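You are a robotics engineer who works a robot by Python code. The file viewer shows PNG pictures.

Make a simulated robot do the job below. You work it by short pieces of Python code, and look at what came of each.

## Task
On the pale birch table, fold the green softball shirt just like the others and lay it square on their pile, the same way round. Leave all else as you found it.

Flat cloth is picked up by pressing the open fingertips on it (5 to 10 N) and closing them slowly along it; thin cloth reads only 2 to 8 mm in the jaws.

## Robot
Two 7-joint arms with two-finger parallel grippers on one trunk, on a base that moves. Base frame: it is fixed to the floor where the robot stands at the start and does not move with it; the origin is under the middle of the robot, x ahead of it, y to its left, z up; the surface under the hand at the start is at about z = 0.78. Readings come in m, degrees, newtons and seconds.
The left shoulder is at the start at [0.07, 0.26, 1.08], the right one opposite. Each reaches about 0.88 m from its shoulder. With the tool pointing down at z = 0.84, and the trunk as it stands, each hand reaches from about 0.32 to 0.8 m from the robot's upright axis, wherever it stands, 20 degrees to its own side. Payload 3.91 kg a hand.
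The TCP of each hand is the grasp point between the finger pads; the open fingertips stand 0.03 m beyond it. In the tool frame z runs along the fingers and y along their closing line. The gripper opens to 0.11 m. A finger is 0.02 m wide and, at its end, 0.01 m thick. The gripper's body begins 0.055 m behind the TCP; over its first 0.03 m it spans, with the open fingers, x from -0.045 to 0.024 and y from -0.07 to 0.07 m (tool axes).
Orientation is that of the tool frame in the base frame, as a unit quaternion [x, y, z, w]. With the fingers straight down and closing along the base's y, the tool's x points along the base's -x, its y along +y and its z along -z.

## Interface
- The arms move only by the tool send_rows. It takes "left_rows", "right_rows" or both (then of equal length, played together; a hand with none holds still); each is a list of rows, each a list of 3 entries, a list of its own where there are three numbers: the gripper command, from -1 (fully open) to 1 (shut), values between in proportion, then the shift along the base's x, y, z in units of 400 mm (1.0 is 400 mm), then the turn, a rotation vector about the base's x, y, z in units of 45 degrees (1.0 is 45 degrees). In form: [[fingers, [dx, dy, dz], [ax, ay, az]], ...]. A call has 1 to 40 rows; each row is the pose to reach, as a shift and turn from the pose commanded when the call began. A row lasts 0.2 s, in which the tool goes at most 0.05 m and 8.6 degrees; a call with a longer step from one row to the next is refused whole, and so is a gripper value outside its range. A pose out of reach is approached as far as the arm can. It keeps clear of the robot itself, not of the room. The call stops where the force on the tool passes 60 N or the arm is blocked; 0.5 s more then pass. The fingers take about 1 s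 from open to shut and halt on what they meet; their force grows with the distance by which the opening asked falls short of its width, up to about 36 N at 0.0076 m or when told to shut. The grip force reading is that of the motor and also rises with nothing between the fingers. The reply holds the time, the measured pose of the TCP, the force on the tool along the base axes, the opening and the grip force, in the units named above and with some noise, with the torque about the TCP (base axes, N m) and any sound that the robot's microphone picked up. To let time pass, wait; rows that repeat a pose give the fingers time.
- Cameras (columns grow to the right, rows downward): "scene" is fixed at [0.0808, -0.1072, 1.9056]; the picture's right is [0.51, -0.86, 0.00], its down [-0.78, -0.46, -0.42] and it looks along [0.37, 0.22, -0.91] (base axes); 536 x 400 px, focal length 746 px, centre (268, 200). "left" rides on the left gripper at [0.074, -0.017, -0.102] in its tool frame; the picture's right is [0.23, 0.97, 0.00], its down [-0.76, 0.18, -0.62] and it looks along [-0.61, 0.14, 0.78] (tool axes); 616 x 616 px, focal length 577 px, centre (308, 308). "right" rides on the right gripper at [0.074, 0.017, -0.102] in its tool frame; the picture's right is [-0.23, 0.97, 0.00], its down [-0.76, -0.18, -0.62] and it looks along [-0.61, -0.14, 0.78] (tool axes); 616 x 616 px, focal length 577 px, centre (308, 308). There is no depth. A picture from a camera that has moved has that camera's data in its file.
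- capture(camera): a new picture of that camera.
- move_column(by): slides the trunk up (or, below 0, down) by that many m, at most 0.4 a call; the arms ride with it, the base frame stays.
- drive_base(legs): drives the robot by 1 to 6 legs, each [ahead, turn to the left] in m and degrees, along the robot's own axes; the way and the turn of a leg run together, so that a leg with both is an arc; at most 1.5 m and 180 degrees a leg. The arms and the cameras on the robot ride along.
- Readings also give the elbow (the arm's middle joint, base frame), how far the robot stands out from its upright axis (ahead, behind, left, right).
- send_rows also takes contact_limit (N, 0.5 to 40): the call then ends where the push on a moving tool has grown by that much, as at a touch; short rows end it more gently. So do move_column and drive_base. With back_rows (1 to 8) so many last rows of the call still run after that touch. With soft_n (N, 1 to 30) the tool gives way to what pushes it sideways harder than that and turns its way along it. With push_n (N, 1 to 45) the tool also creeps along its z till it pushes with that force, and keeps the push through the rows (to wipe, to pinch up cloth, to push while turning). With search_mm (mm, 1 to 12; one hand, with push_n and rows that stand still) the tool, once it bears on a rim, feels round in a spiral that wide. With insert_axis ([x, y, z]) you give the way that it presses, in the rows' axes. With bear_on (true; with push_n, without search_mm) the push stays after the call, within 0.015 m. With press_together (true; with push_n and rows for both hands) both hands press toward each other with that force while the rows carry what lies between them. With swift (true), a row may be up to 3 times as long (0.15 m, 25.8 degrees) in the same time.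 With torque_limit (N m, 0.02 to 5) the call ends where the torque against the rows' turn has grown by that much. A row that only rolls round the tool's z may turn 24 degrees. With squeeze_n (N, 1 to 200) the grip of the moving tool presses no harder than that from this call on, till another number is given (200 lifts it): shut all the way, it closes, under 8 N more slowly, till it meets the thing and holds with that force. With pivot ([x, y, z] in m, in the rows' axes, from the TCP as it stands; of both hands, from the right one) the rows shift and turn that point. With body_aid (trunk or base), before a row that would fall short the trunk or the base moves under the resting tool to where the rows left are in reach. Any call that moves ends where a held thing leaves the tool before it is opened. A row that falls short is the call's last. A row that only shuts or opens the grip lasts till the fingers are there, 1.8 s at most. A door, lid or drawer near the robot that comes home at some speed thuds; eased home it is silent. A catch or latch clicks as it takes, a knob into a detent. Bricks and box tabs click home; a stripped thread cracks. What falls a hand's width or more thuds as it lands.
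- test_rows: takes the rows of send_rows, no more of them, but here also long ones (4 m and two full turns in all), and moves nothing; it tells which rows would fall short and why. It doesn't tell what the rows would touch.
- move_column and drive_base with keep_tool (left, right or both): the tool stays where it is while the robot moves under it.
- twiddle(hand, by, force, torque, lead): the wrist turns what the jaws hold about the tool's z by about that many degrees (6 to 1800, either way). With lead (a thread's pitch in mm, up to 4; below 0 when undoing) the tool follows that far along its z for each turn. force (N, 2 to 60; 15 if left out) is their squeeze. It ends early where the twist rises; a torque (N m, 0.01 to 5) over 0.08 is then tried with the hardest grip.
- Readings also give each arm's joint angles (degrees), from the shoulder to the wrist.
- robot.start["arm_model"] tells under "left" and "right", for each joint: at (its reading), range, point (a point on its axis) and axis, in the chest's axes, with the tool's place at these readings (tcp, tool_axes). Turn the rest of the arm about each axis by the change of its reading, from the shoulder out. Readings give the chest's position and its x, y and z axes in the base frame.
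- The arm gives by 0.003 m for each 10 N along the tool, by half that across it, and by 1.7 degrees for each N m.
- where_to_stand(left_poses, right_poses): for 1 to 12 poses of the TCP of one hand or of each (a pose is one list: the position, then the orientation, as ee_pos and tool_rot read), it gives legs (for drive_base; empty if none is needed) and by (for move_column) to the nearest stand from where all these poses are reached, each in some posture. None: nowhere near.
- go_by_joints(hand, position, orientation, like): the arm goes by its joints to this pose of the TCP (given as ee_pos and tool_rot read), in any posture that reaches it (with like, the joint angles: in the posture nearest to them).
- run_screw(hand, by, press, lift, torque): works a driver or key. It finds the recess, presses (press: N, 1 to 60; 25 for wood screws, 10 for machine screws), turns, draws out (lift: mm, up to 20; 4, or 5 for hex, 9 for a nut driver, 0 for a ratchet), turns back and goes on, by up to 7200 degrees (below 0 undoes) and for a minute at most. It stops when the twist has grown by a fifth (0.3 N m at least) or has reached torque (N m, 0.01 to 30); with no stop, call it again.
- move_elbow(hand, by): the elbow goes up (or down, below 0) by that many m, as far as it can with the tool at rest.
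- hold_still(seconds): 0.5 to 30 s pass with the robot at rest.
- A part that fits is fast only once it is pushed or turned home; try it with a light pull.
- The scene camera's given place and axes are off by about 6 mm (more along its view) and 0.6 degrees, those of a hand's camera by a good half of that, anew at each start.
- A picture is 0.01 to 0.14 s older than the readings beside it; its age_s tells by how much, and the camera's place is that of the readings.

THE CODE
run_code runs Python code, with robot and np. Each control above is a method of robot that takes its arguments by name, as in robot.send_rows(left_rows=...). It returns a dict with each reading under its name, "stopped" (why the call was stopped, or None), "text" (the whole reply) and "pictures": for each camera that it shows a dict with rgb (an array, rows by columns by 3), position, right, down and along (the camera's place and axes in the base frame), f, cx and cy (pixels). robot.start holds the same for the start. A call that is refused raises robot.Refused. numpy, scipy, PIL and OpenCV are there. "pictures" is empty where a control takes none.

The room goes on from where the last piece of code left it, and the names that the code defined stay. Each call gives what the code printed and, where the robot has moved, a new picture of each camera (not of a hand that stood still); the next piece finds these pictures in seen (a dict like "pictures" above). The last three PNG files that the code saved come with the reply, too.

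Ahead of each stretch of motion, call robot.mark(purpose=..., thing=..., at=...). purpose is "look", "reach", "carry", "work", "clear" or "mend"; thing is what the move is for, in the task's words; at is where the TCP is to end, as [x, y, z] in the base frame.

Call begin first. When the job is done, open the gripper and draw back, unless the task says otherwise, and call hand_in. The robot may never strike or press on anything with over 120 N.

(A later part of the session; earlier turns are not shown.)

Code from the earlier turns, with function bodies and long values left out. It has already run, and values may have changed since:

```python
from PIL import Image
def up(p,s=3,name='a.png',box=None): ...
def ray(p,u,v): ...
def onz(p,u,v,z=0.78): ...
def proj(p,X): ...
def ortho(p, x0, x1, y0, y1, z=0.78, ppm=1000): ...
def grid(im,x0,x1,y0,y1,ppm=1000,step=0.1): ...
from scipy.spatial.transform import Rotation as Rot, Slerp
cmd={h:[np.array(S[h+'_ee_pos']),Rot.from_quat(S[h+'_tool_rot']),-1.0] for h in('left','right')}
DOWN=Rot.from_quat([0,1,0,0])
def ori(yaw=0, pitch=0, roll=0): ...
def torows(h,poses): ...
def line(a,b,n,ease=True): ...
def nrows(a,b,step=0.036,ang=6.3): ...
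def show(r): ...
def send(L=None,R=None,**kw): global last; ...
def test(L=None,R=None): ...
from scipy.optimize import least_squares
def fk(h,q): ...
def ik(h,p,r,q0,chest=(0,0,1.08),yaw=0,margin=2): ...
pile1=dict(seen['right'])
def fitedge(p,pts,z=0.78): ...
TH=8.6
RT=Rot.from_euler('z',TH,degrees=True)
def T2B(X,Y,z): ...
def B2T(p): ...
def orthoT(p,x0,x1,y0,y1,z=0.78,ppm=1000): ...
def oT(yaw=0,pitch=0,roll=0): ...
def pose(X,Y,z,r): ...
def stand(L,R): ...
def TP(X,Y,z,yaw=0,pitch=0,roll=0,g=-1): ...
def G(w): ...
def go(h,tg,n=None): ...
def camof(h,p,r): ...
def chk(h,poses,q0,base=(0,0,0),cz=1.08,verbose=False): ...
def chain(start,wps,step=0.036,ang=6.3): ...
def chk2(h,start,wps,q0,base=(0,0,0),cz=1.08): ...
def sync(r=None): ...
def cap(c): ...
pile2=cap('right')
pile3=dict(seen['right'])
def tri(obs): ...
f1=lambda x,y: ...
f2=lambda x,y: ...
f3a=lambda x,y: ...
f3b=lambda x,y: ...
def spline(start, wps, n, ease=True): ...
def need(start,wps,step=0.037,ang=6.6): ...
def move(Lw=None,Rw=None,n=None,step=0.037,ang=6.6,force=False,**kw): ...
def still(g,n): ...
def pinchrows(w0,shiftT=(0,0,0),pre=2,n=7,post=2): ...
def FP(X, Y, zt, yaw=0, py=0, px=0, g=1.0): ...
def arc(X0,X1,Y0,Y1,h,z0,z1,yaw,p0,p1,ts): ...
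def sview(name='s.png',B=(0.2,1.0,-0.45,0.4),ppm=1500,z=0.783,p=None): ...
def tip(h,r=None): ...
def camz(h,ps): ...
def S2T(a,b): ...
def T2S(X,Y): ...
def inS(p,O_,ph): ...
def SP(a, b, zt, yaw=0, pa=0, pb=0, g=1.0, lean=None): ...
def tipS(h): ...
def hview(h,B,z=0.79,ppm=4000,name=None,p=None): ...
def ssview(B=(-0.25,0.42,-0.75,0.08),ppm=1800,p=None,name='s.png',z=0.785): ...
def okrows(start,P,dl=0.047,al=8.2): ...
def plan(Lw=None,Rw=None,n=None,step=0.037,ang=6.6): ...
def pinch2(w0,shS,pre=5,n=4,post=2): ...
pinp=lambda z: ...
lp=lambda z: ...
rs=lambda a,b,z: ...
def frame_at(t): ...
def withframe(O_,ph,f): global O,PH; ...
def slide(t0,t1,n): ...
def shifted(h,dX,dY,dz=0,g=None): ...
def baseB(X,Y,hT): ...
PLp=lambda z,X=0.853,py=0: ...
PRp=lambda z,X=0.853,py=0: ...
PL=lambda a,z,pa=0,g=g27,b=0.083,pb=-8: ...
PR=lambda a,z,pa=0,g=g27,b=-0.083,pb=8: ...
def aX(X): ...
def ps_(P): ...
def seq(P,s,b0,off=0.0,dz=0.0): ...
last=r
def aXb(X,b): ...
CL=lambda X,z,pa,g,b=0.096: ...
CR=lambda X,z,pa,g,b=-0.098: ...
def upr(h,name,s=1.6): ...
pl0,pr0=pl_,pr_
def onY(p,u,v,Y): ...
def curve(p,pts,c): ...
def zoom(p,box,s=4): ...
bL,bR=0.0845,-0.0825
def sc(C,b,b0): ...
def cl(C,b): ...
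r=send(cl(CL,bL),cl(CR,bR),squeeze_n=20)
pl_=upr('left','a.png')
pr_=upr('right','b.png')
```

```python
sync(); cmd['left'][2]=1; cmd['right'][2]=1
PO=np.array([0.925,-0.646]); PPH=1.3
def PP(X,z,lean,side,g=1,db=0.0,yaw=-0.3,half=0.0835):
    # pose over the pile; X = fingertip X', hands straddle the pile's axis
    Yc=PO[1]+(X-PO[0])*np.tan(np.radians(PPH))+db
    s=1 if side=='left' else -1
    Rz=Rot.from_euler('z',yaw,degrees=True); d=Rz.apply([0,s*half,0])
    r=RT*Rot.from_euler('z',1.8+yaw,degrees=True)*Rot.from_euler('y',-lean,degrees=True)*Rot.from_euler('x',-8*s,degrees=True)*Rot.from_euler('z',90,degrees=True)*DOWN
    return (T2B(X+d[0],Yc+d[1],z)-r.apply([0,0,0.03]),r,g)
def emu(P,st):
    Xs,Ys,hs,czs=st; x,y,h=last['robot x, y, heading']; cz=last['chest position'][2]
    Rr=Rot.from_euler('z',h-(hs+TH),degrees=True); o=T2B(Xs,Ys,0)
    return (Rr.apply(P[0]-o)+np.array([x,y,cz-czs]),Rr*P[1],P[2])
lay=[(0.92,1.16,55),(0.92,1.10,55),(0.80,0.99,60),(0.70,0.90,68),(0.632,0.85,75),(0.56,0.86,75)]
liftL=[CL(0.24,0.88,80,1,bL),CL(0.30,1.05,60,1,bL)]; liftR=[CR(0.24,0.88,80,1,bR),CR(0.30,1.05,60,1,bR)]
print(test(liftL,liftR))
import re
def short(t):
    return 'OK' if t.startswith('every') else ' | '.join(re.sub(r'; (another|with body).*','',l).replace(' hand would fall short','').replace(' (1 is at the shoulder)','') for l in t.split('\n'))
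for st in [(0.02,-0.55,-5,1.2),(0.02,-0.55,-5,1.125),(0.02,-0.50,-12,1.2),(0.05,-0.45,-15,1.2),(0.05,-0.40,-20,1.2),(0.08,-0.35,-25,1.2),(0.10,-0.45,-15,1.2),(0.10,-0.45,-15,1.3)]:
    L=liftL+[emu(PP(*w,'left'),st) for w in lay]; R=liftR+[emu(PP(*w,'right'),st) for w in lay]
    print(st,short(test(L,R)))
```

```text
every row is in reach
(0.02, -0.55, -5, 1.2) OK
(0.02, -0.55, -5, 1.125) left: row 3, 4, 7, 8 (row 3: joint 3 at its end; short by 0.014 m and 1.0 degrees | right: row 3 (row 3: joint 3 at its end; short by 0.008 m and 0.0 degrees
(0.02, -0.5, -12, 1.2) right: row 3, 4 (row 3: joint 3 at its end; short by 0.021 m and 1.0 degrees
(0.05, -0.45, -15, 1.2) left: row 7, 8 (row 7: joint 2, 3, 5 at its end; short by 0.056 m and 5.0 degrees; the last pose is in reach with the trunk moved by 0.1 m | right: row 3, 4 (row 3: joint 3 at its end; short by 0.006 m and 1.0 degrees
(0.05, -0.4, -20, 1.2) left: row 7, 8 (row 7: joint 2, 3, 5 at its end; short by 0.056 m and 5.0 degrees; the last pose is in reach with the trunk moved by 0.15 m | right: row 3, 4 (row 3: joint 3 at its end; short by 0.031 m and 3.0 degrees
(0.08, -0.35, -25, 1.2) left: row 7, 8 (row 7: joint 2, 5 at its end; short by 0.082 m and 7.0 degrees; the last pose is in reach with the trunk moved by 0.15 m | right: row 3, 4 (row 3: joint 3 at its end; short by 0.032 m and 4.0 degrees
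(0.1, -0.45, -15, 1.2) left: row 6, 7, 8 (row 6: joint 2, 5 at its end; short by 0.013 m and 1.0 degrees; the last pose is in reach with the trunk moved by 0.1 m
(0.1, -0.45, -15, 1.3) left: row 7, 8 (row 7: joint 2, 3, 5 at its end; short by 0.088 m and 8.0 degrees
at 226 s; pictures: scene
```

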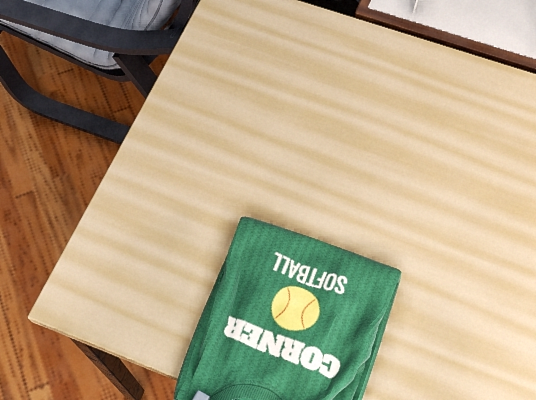

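```python
B=(-0.6,2.6,-3.2,0.0)
ims=[grid(orthoT(p,*B,z=0.0,ppm=220),*B,ppm=220,step=0.5) for p in(pile1,pile2)]
Image.fromarray(np.hstack(ims)).save('a.png')
for p in(pile1,pile2,pile3): print(np.round(B2T(p['position']),3),np.round(B2T(p['along']),2))
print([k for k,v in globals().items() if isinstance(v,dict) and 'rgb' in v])
print({k:v for k,v in last.items() if 'stand' in k or 'out' in k})
```

```text
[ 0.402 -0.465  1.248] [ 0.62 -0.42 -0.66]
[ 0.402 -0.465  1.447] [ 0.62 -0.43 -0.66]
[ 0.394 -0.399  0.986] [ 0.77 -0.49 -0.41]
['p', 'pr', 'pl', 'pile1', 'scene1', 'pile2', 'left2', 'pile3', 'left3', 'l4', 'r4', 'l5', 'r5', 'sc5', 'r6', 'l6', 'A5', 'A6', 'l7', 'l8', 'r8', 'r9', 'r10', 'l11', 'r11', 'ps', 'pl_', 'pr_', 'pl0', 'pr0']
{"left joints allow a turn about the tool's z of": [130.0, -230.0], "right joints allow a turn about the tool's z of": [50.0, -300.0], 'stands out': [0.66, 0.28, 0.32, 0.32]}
at 226 s; pictures: a.png
```

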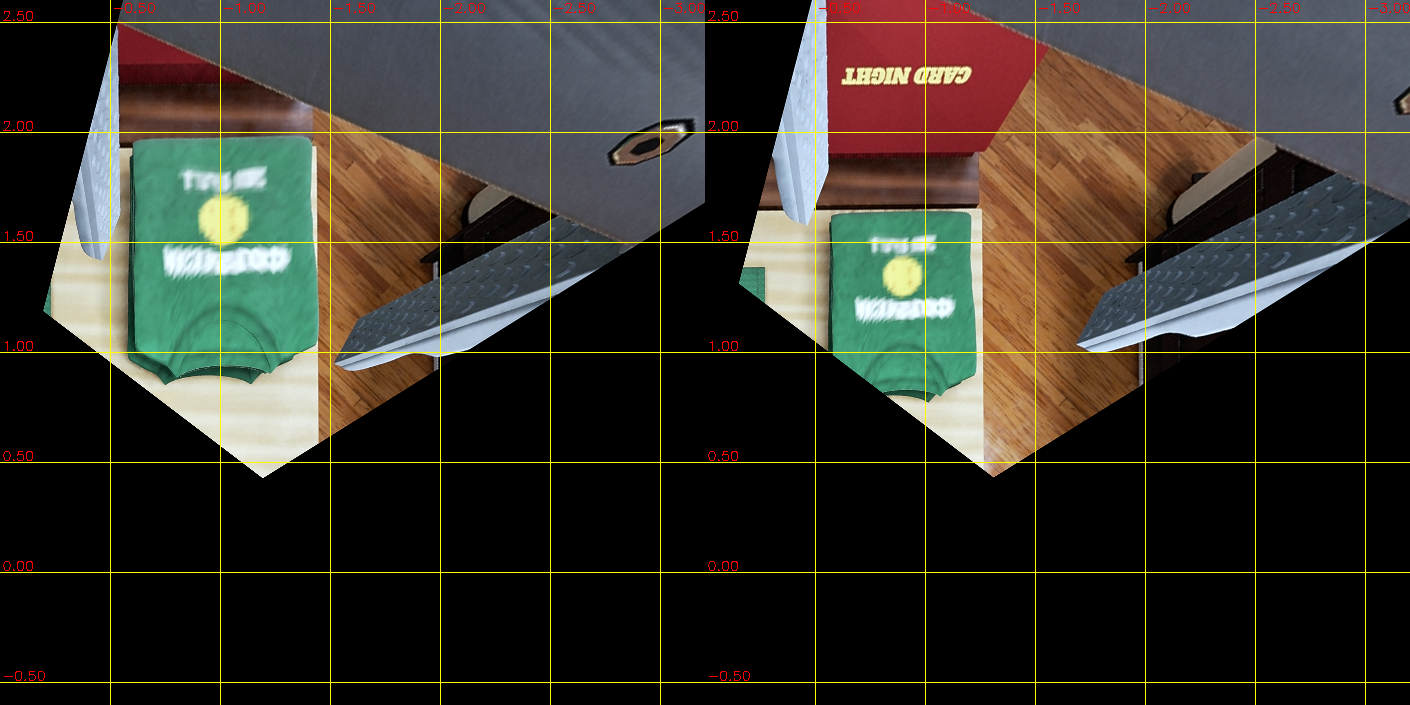

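```python
names=['pr','pl','left2','left3','l4','r4','l5','r5','r6','l6','l7','l8','r8','r9','r10','l11','r11']
vis=[]
for n in names:
    p=globals()[n]; c=0
    for X in np.linspace(-0.5,0.4,10):
        for Y in np.linspace(-1.3,-0.3,10):
            Q=T2B(X,Y,0.0); d=Q-np.array(p['position'])
            if d@np.array(p['along'])>0:
                u=proj(p,Q); c+=(0<u[0]<616 and 0<u[1]<400)
    vis.append((c,n))
vis.sort(reverse=True); print(vis)
ims=[globals()[n]['rgb'] for c,n in vis[:3]]
Image.fromarray(np.hstack(ims)).save('a.png')
```

```text
[(np.int64(49), 'l4'), (np.int64(39), 'l7'), (np.int64(34), 'left3'), (np.int64(33), 'l6'), (np.int64(33), 'l5'), (np.int64(23), 'l11'), (np.int64(10), 'r9'), (np.int64(10), 'r8'), (np.int64(10), 'r6'), (np.int64(10), 'r10'), (np.int64(1), 'r4'), (np.int64(0), 'r5'), (np.int64(0), 'r11'), (np.int64(0), 'pr'), (np.int64(0), 'pl'), (np.int64(0), 'left2'), (np.int64(0), 'l8')]
at 226 s; pictures: a.png
```

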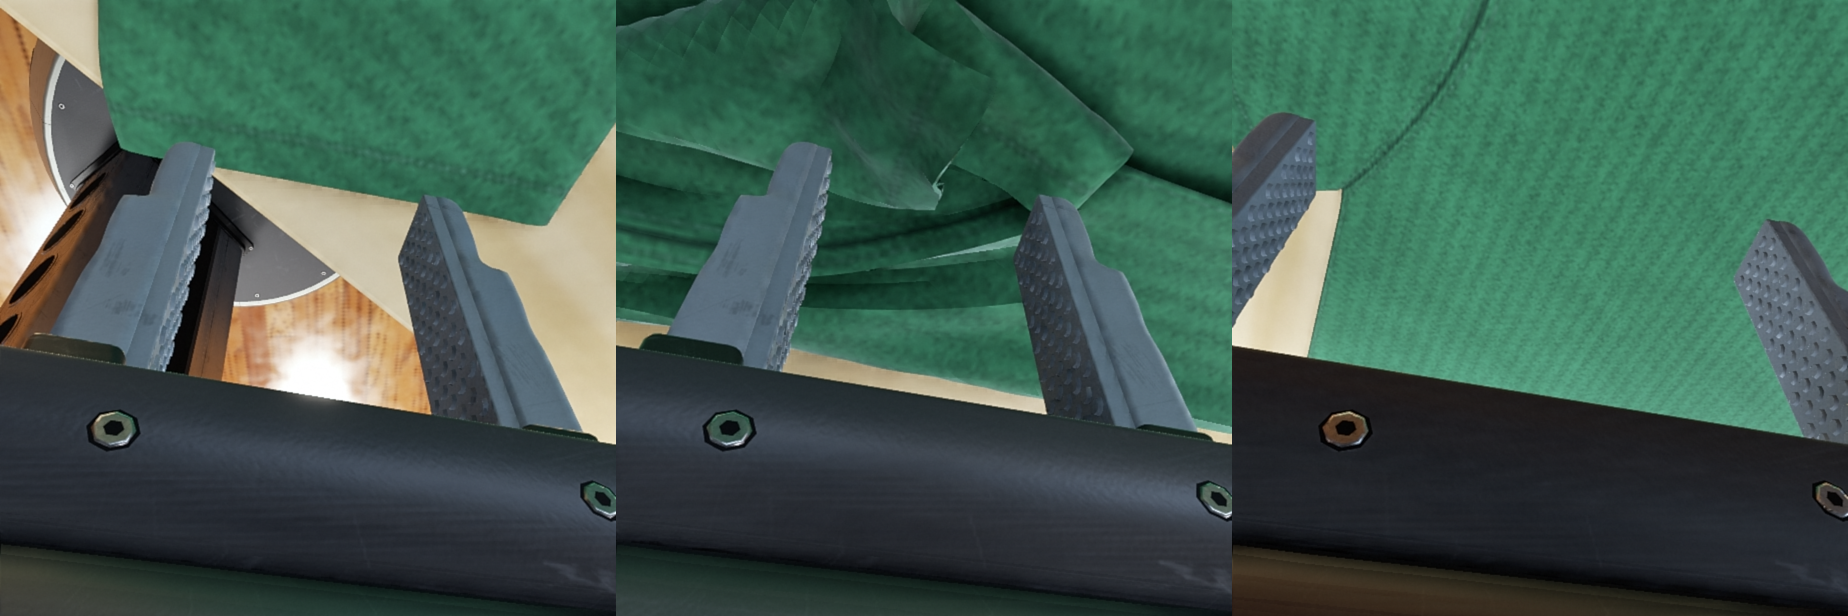

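```python
robot.mark(purpose="carry",thing="green softball shirt (to the pile)",at=T2B(0.605,-0.57,0.858).tolist())
LW=lambda C,b:[C(0.228,0.84,86,1,b),C(0.275,0.96,72,1,b),C(0.34,1.09,55,1,b)]
r=move(LW(CL,bL),LW(CR,bR),n=14)
print(tip('left'),tip('right'))
ps=cap('scene'); up(ps,3,'a.png',box=(120,120,460,400))
```

```text
left [0.3047 0.0985 1.1063] [ 0.659 -0.593  0.34  -0.314] F [-0.8, 0.2, -1.3] w 0.0077 gf 19.1 J [120.3, 10.7, -117.6, 78.2, -46.4, -14.3, -114.4] elb [-0.082, 0.253, 1.303]
right [ 0.3306 -0.0746  1.1069] [ 0.701 -0.54   0.246 -0.395] F [1.0, -1.0, 0.5] w 0.0073 gf 19.9 J [121.0, 13.1, -117.9, 81.5, -45.6, -15.4, 65.9] elb [0.026, -0.36, 1.306]
stopped None t 228.9 base [-0.4257, -0.1178, 10.4] chest [-0.4233, -0.1176, 1.1253]
[0.3404 0.0485 1.0892] [ 0.3399 -0.1181  1.0899]
at 229 s; pictures: scene, right, left, a.png
```

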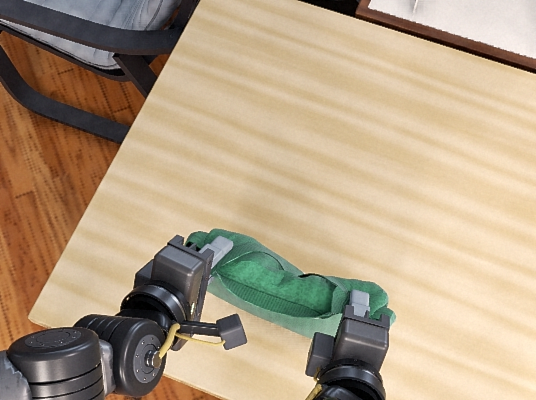

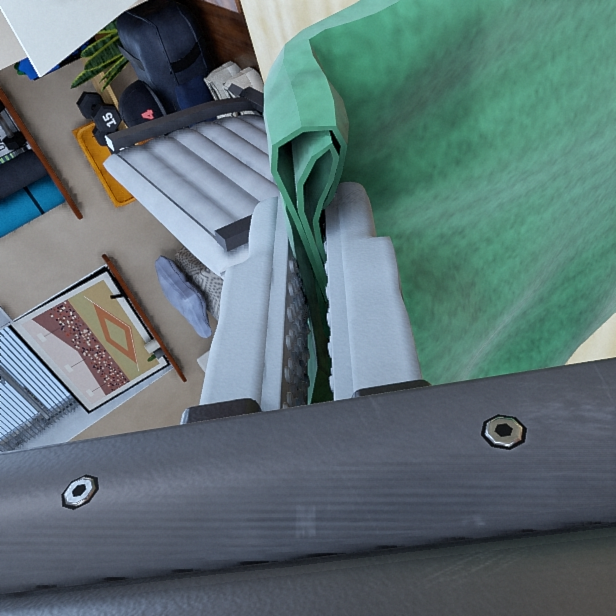

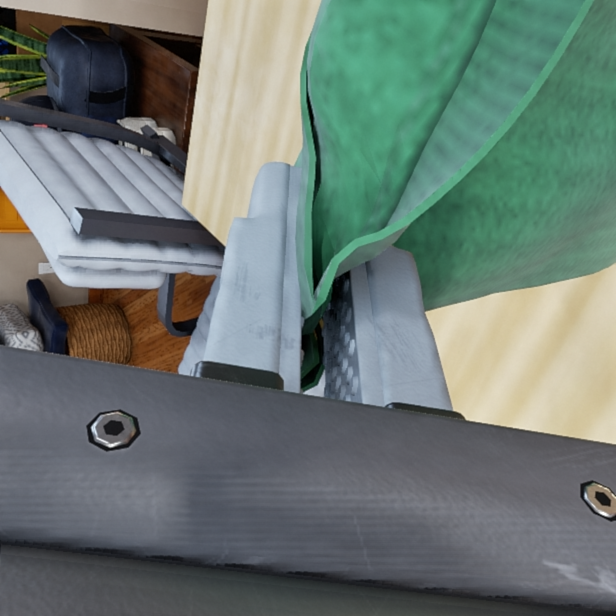

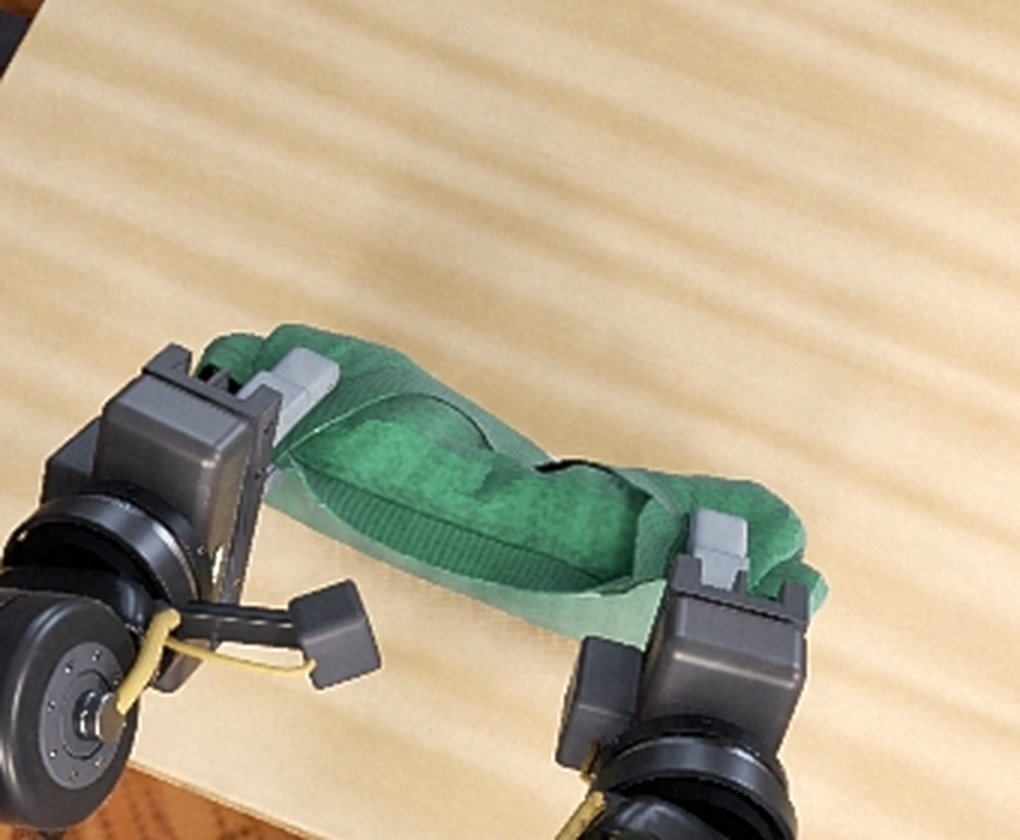

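```python
r=robot.move_column(by=0.085); last=r; show(r); sync()
lay=[(0.93,1.16,55),(0.925,1.10,55),(0.80,0.99,60),(0.70,0.90,68),(0.632,0.85,75),(0.56,0.86,75)]
cz=last['chest position'][2]
for st in [(0.02,-0.55,-5,cz),(0.03,-0.55,-5,cz),(0.02,-0.57,-3,cz),(0.04,-0.53,-5,cz),(0.01,-0.57,0,cz),(0.0,-0.6,0,cz),(0.03,-0.55,0,cz),(0.03,-0.55,-9,cz)]:
    L=[emu(PP(*w,'left'),st) for w in lay]; R=[emu(PP(*w,'right'),st) for w in lay]
    print(st[:3],short(test(L,R)))
```

```text
left [0.3057 0.098  1.1899] [ 0.659 -0.593  0.34  -0.314] F [-0.7, 0.3, -1.1] w 0.0077 gf 18.5 J [120.4, 10.6, -117.8, 78.3, -46.2, -14.3, -114.2] elb [-0.082, 0.252, 1.388]
right [ 0.3312 -0.0754  1.1906] [ 0.7   -0.541  0.247 -0.395] F [1.0, -0.8, 0.4] w 0.0073 gf 19.5 J [121.5, 12.9, -119.0, 81.8, -45.0, -15.1, 66.6] elb [0.025, -0.359, 1.3931]
stopped None t 234.0 base [-0.4257, -0.1178, 10.4] chest [-0.4224, -0.1176, 1.2097]
(0.02, -0.55, -5) left: row 1 (row 1: joint 3 at its end; short by 0.004 m and 0.0 degrees
(0.03, -0.55, -5) OK
(0.02, -0.57, -3) left: row 1 (row 1: joint 3 at its end; short by 0.006 m and 0.0 degrees
(0.04, -0.53, -5) OK
(0.01, -0.57, 0) left: row 1, 2 (row 1: joint 3 at its end; short by 0.03 m and 0.0 degrees
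(0.0, -0.6, 0) left: row 1, 2 (row 1: joint 3 at its end; short by 0.029 m and 0.0 degrees
(0.03, -0.55, 0) left: row 1, 2 (row 1: joint 3 at its end; short by 0.019 m and 0.0 degrees
(0.03, -0.55, -9) right: row 1, 2 (row 1: joint 3 at its end; short by 0.01 m and 1.0 degrees
at 235 s; pictures: scene, right, left
```

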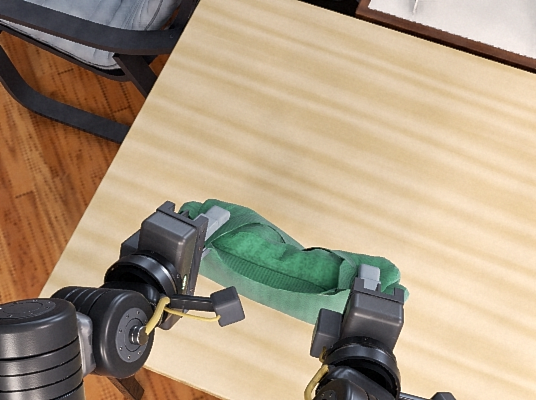

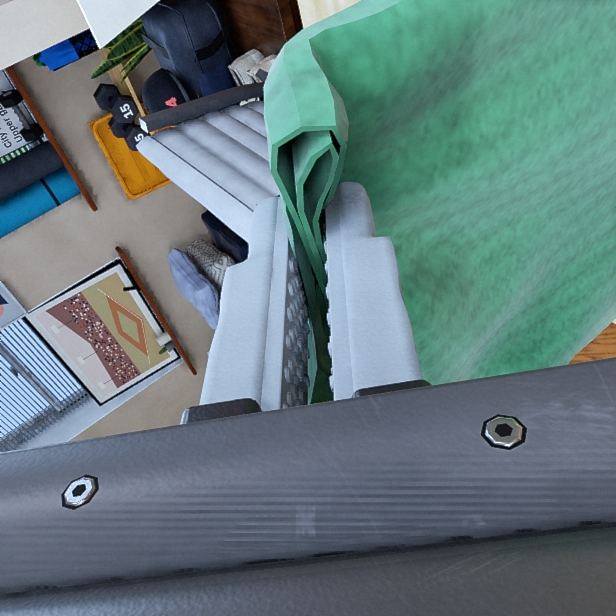

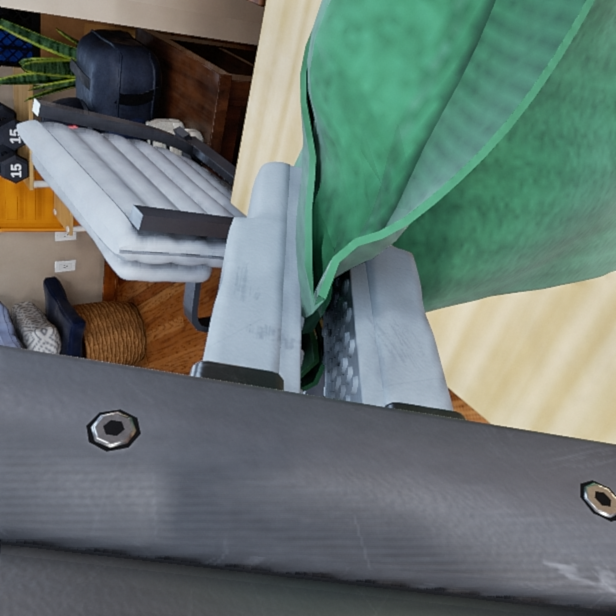

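```python
def fwd(s,legs):
    x,y,h=s
    for d,t in legs:
        if abs(t)<1e-6: c=d
        else: c=2*d/np.radians(t)*np.sin(np.radians(t)/2)
        x+=c*np.cos(np.radians(h+t/2)); y+=c*np.sin(np.radians(h+t/2)); h+=t
    return np.array([x,y,h])
def here():
    c=B2T(last['chest position']); return np.array([c[0],c[1],last['robot x, y, heading'][2]-TH])
goal=np.array([0.036,-0.54,-5.5]); s0=here(); print(s0)
def mk(v): return [[0.14,v[0]],[v[1],0],[0.14,goal[2]-s0[2]-v[0]]]
so=least_squares(lambda v:(fwd(s0,mk(v))-goal)[:2],[-55,0.4]); legs=np.round(mk(so.x),3).tolist(); print(legs,fwd(s0,legs))
r=robot.drive_base(legs=legs[:1]); last=r; show(r); sync(); print(here(),tip('left'),tip('right'))
```

```text
[-0.43523605 -0.05311402  1.8       ]
[[0.14, -58.235], [0.427, 0.0], [0.14, 50.935]] [ 0.03607651 -0.54012304 -5.5       ]
left [ 0.2723 -0.663   1.1912] [-0.29   0.838 -0.449  0.111] F [-0.2, 0.6, -1.2] w 0.0077 gf 18.5 J [120.5, 10.6, -117.7, 78.3, -46.4, -14.2, -114.1] elb [0.198, -0.252, 1.389]
right [ 0.1401 -0.777   1.1919] [-0.347  0.814 -0.406  0.227] F [-0.4, -1.4, 0.5] w 0.0073 gf 20.0 J [121.5, 12.7, -118.7, 81.3, -45.5, -14.9, 67.0] elb [-0.2619, -0.667, 1.393]
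stopped None t 241.8 base [-0.2962, -0.1631, -47.2] chest [-0.2968, -0.1608, 1.2098]
[ -0.31750818  -0.11460994 -55.8       ] [ 0.1802 -0.7187  1.174 ] [ 0.0394 -0.8071  1.1749]
at 242 s; pictures: scene, right, left
```

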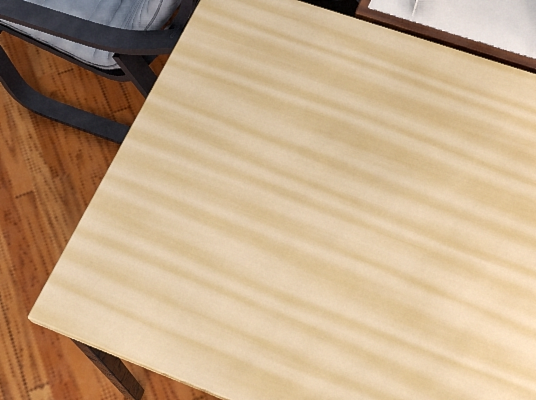

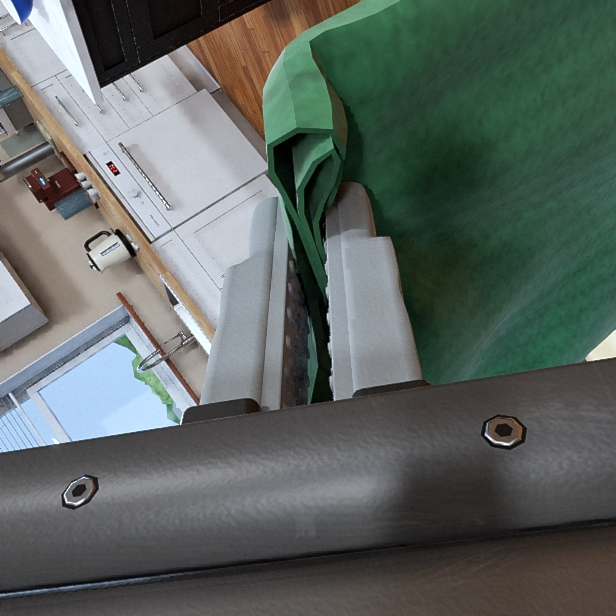

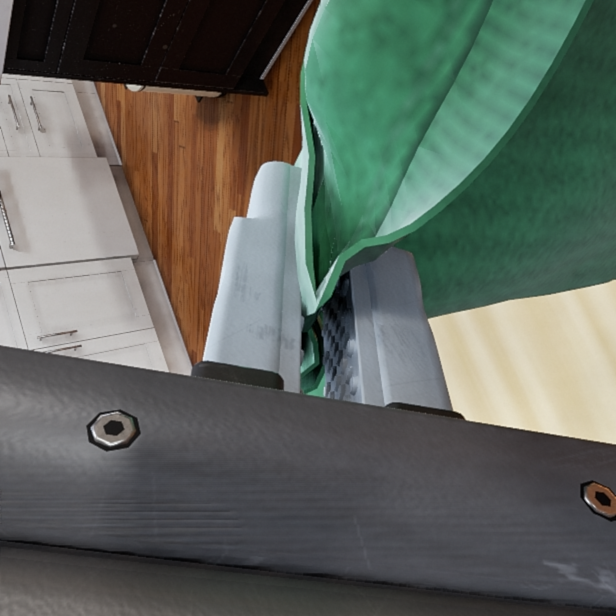

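```python
s0=here()
def mk(v): return [[v[0],0],[v[1],goal[2]-s0[2]]]
so=least_squares(lambda v:(fwd(s0,mk(v))-goal)[:2],[0.4,0.14]); legs=np.round(mk(so.x),3).tolist(); print(legs,fwd(s0,legs))
r=robot.drive_base(legs=legs); last=r; show(r); sync(); print(here(),tip('left'),tip('right'))
print(short(test([PP(*w,'left') for w in lay],[PP(*w,'right') for w in lay])))
```

```text
[[0.437, 0.0], [0.129, 50.3]] [ 0.03557097 -0.53971577 -5.5       ]
left [ 0.8604 -0.4115  1.1909] [-0.618  0.636 -0.36   0.291] F [-0.5, 0.0, -1.3] w 0.0077 gf 18.7 J [120.5, 10.6, -117.7, 78.4, -46.4, -14.3, -114.2] elb [0.497, -0.207, 1.389]
right [ 0.8644 -0.5861  1.1922] [ 0.659 -0.59   0.271 -0.378] F [0.5, -1.0, 0.3] w 0.0073 gf 19.9 J [121.4, 12.7, -118.5, 81.2, -45.5, -14.9, 67.0] elb [0.523, -0.826, 1.393]
stopped None t 248.1 base [0.1059, -0.5296, 3.1] chest [0.111, -0.5286, 1.2098]
[ 0.03070758 -0.53925505 -5.5       ] [ 0.8129 -0.5421  1.1737] [ 0.7917 -0.7071  1.1752]
OK
at 248 s; pictures: scene, right, left
```

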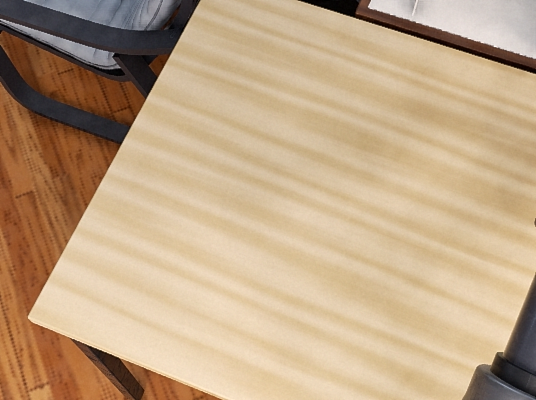

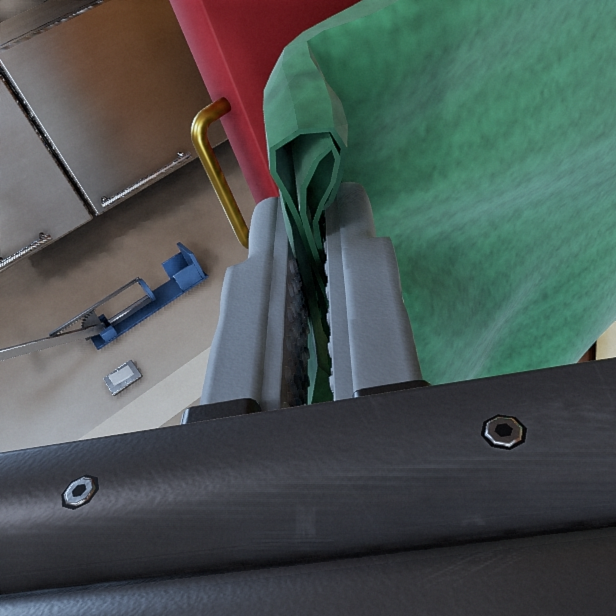

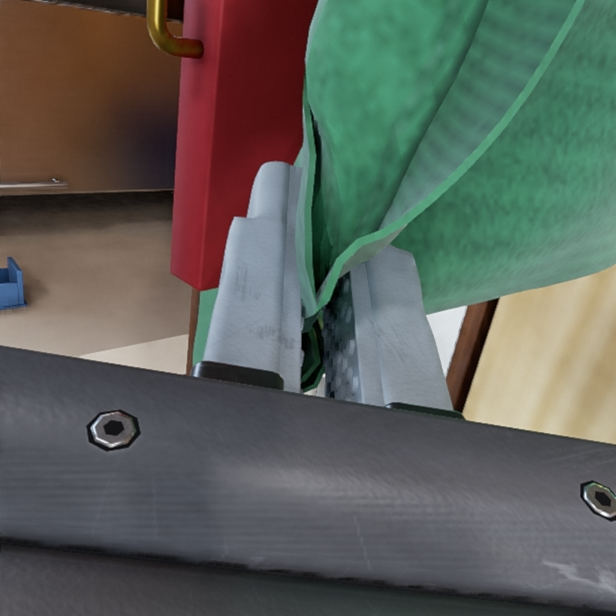

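```python
for z in(0.80,0.82):
    print(z,[np.round(B2T(onz(ps,120+u/3,120+v/3,z)),3).tolist() for u,v in((262,490),(330,535),(440,585),(580,635))])
pl_=cap('left'); pr_=cap('right')
print(np.round(B2T(pl_['position']),3),np.round(B2T(pr_['position']),3))
for uv in((425,310),(500,292),(610,268)):
    print([np.round(B2T(onz(pl_,*uv,z)),3).tolist() for z in(1.1,1.0,0.9)])
print('table far edge',[np.round(B2T(onz(pl_,*uv,0.7795)),3).tolist() for uv in((497,305),(463,415))])
```

```text
0.8 [[0.378, 0.109, 0.8], [0.369, 0.067, 0.8], [0.365, 0.005, 0.8], [0.367, -0.07, 0.8]]
0.82 [[0.372, 0.105, 0.82], [0.363, 0.064, 0.82], [0.36, 0.003, 0.82], [0.362, -0.071, 0.82]]
[ 0.702 -0.586  1.269] [ 0.674 -0.787  1.23 ]
[[0.822, -0.498, 1.1], [0.893, -0.445, 1.0], [0.964, -0.393, 0.9]]
[[0.795, -0.518, 1.1], [0.85, -0.477, 1.0], [0.904, -0.437, 0.9]]
[[0.765, -0.539, 1.1], [0.802, -0.511, 1.0], [0.839, -0.484, 0.9]]
table far edge [[0.969, -0.375, 0.779], [0.966, -0.244, 0.779]]
at 249 s; pictures: none, as the robot has not moved
```

```python
w1=[(0.875,1.165,55),(0.905,1.135,55)]
r=move([PP(*w,'left') for w in w1],[PP(*w,'right') for w in w1],n=7)
w2=[(0.897,1.108,55),(0.84,1.052,57),(0.76,0.970,62)]
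r=move([PP(*w,'left') for w in w2],[PP(*w,'right') for w in w2],n=11)
print(tip('left'),tip('right'))
pl_=upr('left','a.png'); pr_=upr('right','b.png')
```

```text
left [ 0.9545 -0.4221  1.1526] [ 0.658 -0.593  0.342 -0.313] F [-0.7, 0.3, -0.8] w 0.0077 gf 19.2 J [108.5, -5.4, -123.2, 39.2, -43.2, -3.1, -121.9] elb [0.53, -0.31, 1.312]
right [ 0.9801 -0.5956  1.1522] [ 0.699 -0.545  0.247 -0.392] F [0.8, -1.2, 0.7] w 0.007 gf 19.7 J [107.2, 4.3, -121.9, 41.5, -31.0, 6.7, 42.9] elb [0.559, -0.77, 1.307]
stopped None t 250.5 base [0.1059, -0.5296, 3.1] chest [0.1105, -0.5293, 1.2098]
left [ 0.8096 -0.448   0.9845] [ 0.633 -0.577  0.375 -0.355] F [-0.7, 0.2, -0.8] w 0.0077 gf 19.0 J [101.1, 2.6, -124.0, 88.0, -48.5, -49.5, -94.9] elb [0.543, -0.256, 1.266]
right [ 0.835  -0.6212  0.984 ] [ 0.679 -0.521  0.285 -0.433] F [0.8, -1.3, 1.7] w 0.007 gf 20.1 J [97.0, 25.5, -122.0, 94.5, -13.9, -41.5, 39.0] elb [0.551, -0.907, 1.237]
stopped None t 253.4 base [0.1059, -0.5296, 3.1] chest [0.1106, -0.5294, 1.2098]
[ 0.7598 -0.5675  0.9705] [ 0.7589 -0.7342  0.9701]
at 254 s; pictures: scene, right, left, a.png, b.png
```

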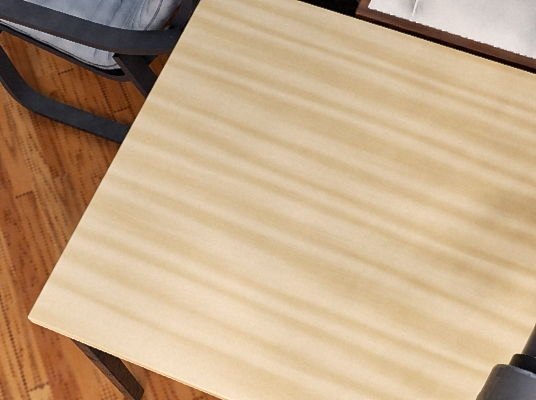

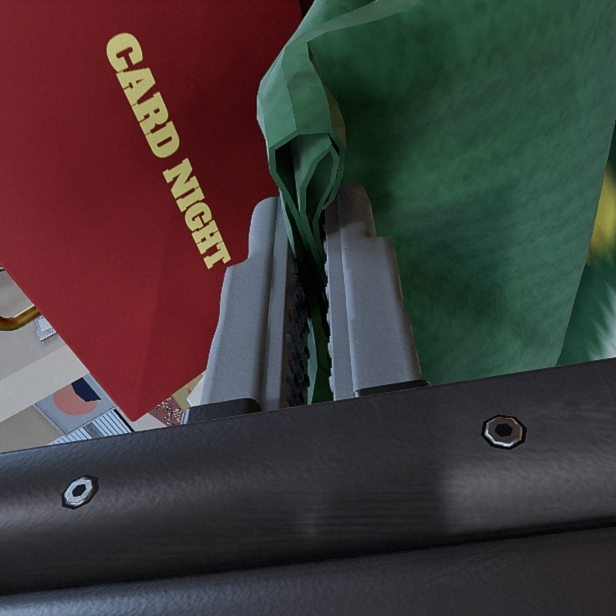

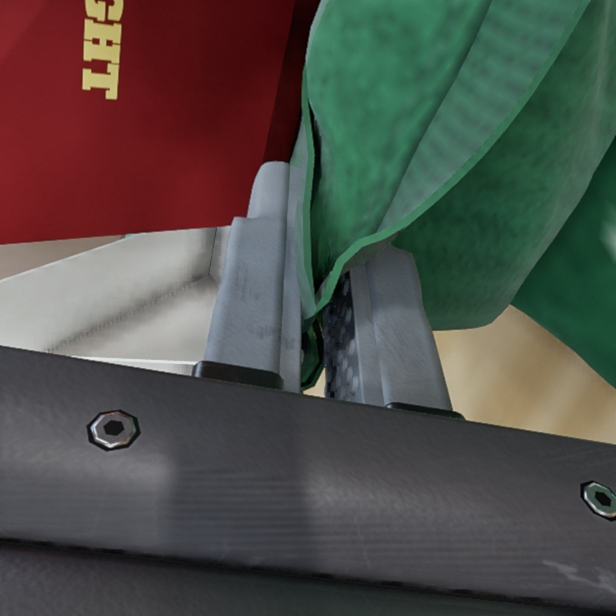

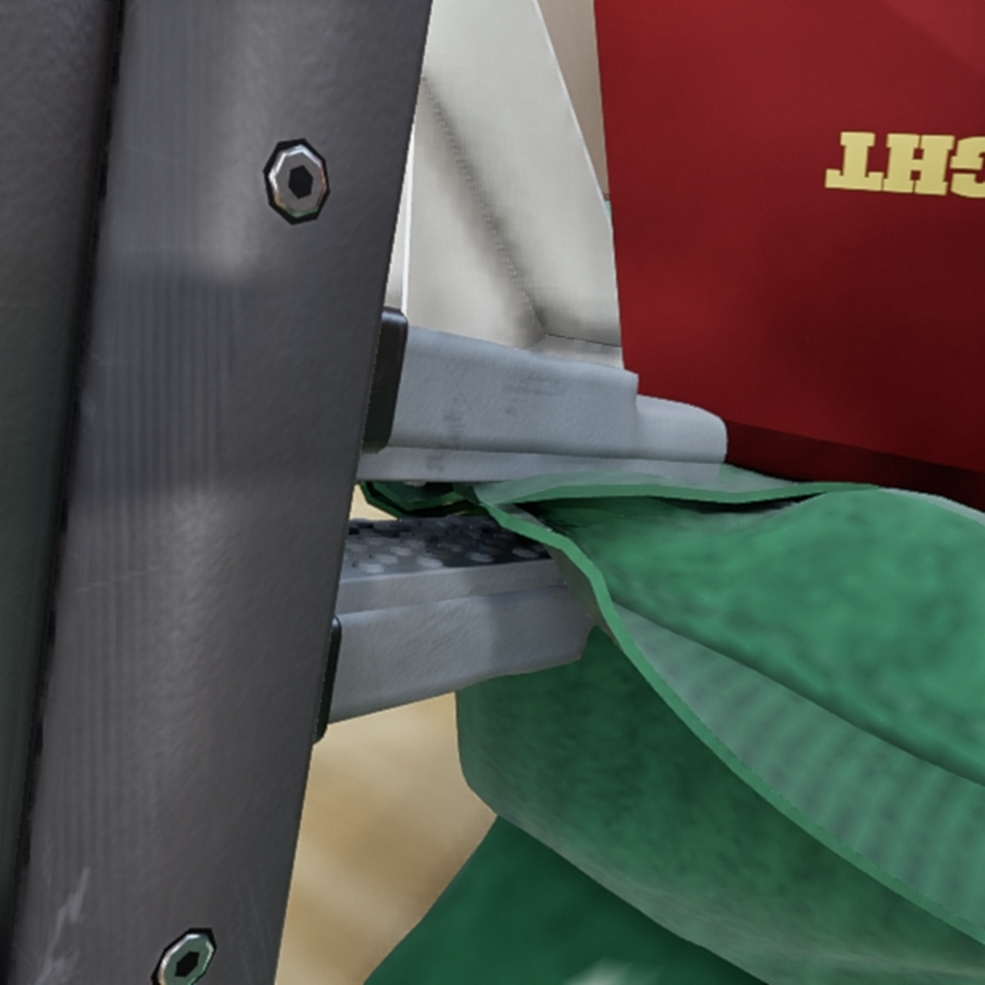

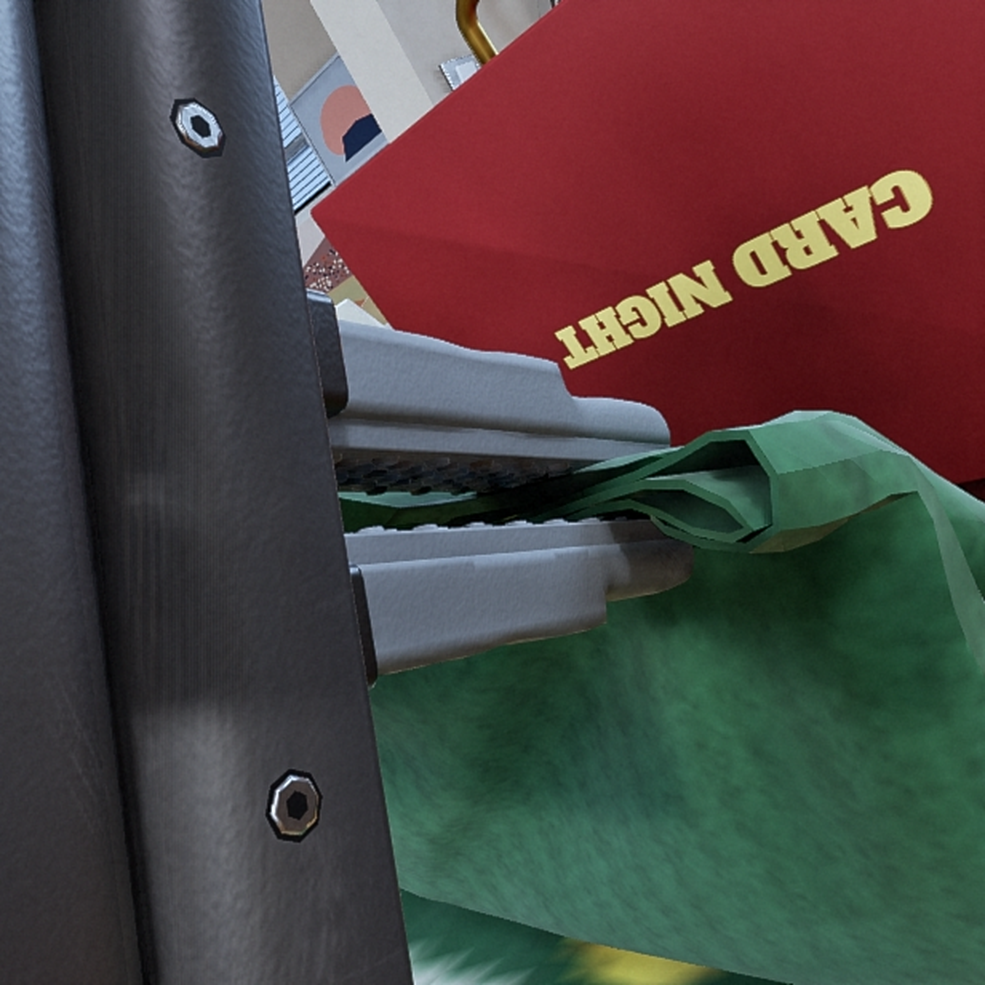

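```python
print([np.round(B2T(onz(pl_,*uv,0.830)),4).tolist() for uv in((511,305),(560,345),(612,384))])
print('packet left edge',[np.round(B2T(onz(pl_,*uv,z)),4).tolist() for uv,z in(((511,305),0.84),((490,325),0.85),((490,325),0.86))])
print('ball',[np.round(B2T(onz(pr_,*uv,0.833)),4).tolist() for uv in((605,175),(598,215),(590,260))])
w3=[(0.69,0.902,68),(0.652,0.868,73),(0.636,0.853,76)]
print(test([PP(*w,'left') for w in w3],[PP(*w,'right') for w in w3]))
```

```text
[[0.7818, -0.5114, 0.83], [0.752, -0.5105, 0.83], [0.7255, -0.5109, 0.83]]
packet left edge [[0.7756, -0.5165, 0.84], [0.7743, -0.5077, 0.85], [0.7679, -0.5135, 0.86]]
ball [[0.7752, -0.6647, 0.833], [0.7747, -0.6435, 0.833], [0.7742, -0.6161, 0.833]]
every row is in reach
at 254 s; pictures: scene
```

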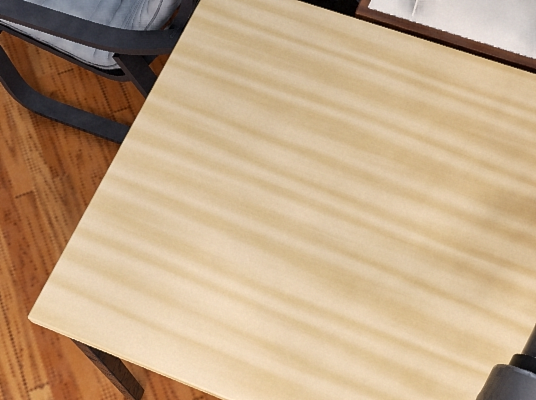

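```python
w3=[(0.69,0.912,68),(0.655,0.872,73),(0.636,0.853,76)]
r=move([PP(*w,'left') for w in w3],[PP(*w,'right') for w in w3],n=9)
print(tip('left'),tip('right'))
pl_=upr('left','a.png'); pr_=upr('right','b.png')
```

```text
left [ 0.6847 -0.4689  0.8605] [ 0.575 -0.538  0.435 -0.437] F [-0.5, 0.2, -0.7] w 0.0077 gf 18.5 J [70.5, 2.4, -112.4, 93.2, -69.5, -96.8, -86.6] elb [0.521, -0.262, 1.072]
right [ 0.7104 -0.6431  0.8599] [ 0.631 -0.47   0.354 -0.507] F [1.6, -1.2, 2.0] w 0.007 gf 19.4 J [61.3, 31.3, -121.8, 102.8, 61.4, -48.7, -33.7] elb [0.488, -0.945, 1.033]
stopped None t 256.0 base [0.1059, -0.5296, 3.1] chest [0.1106, -0.529, 1.2091]
[ 0.6358 -0.5693  0.8533] [ 0.635  -0.7371  0.8528]
at 257 s; pictures: scene, right, left, a.png, b.png
```

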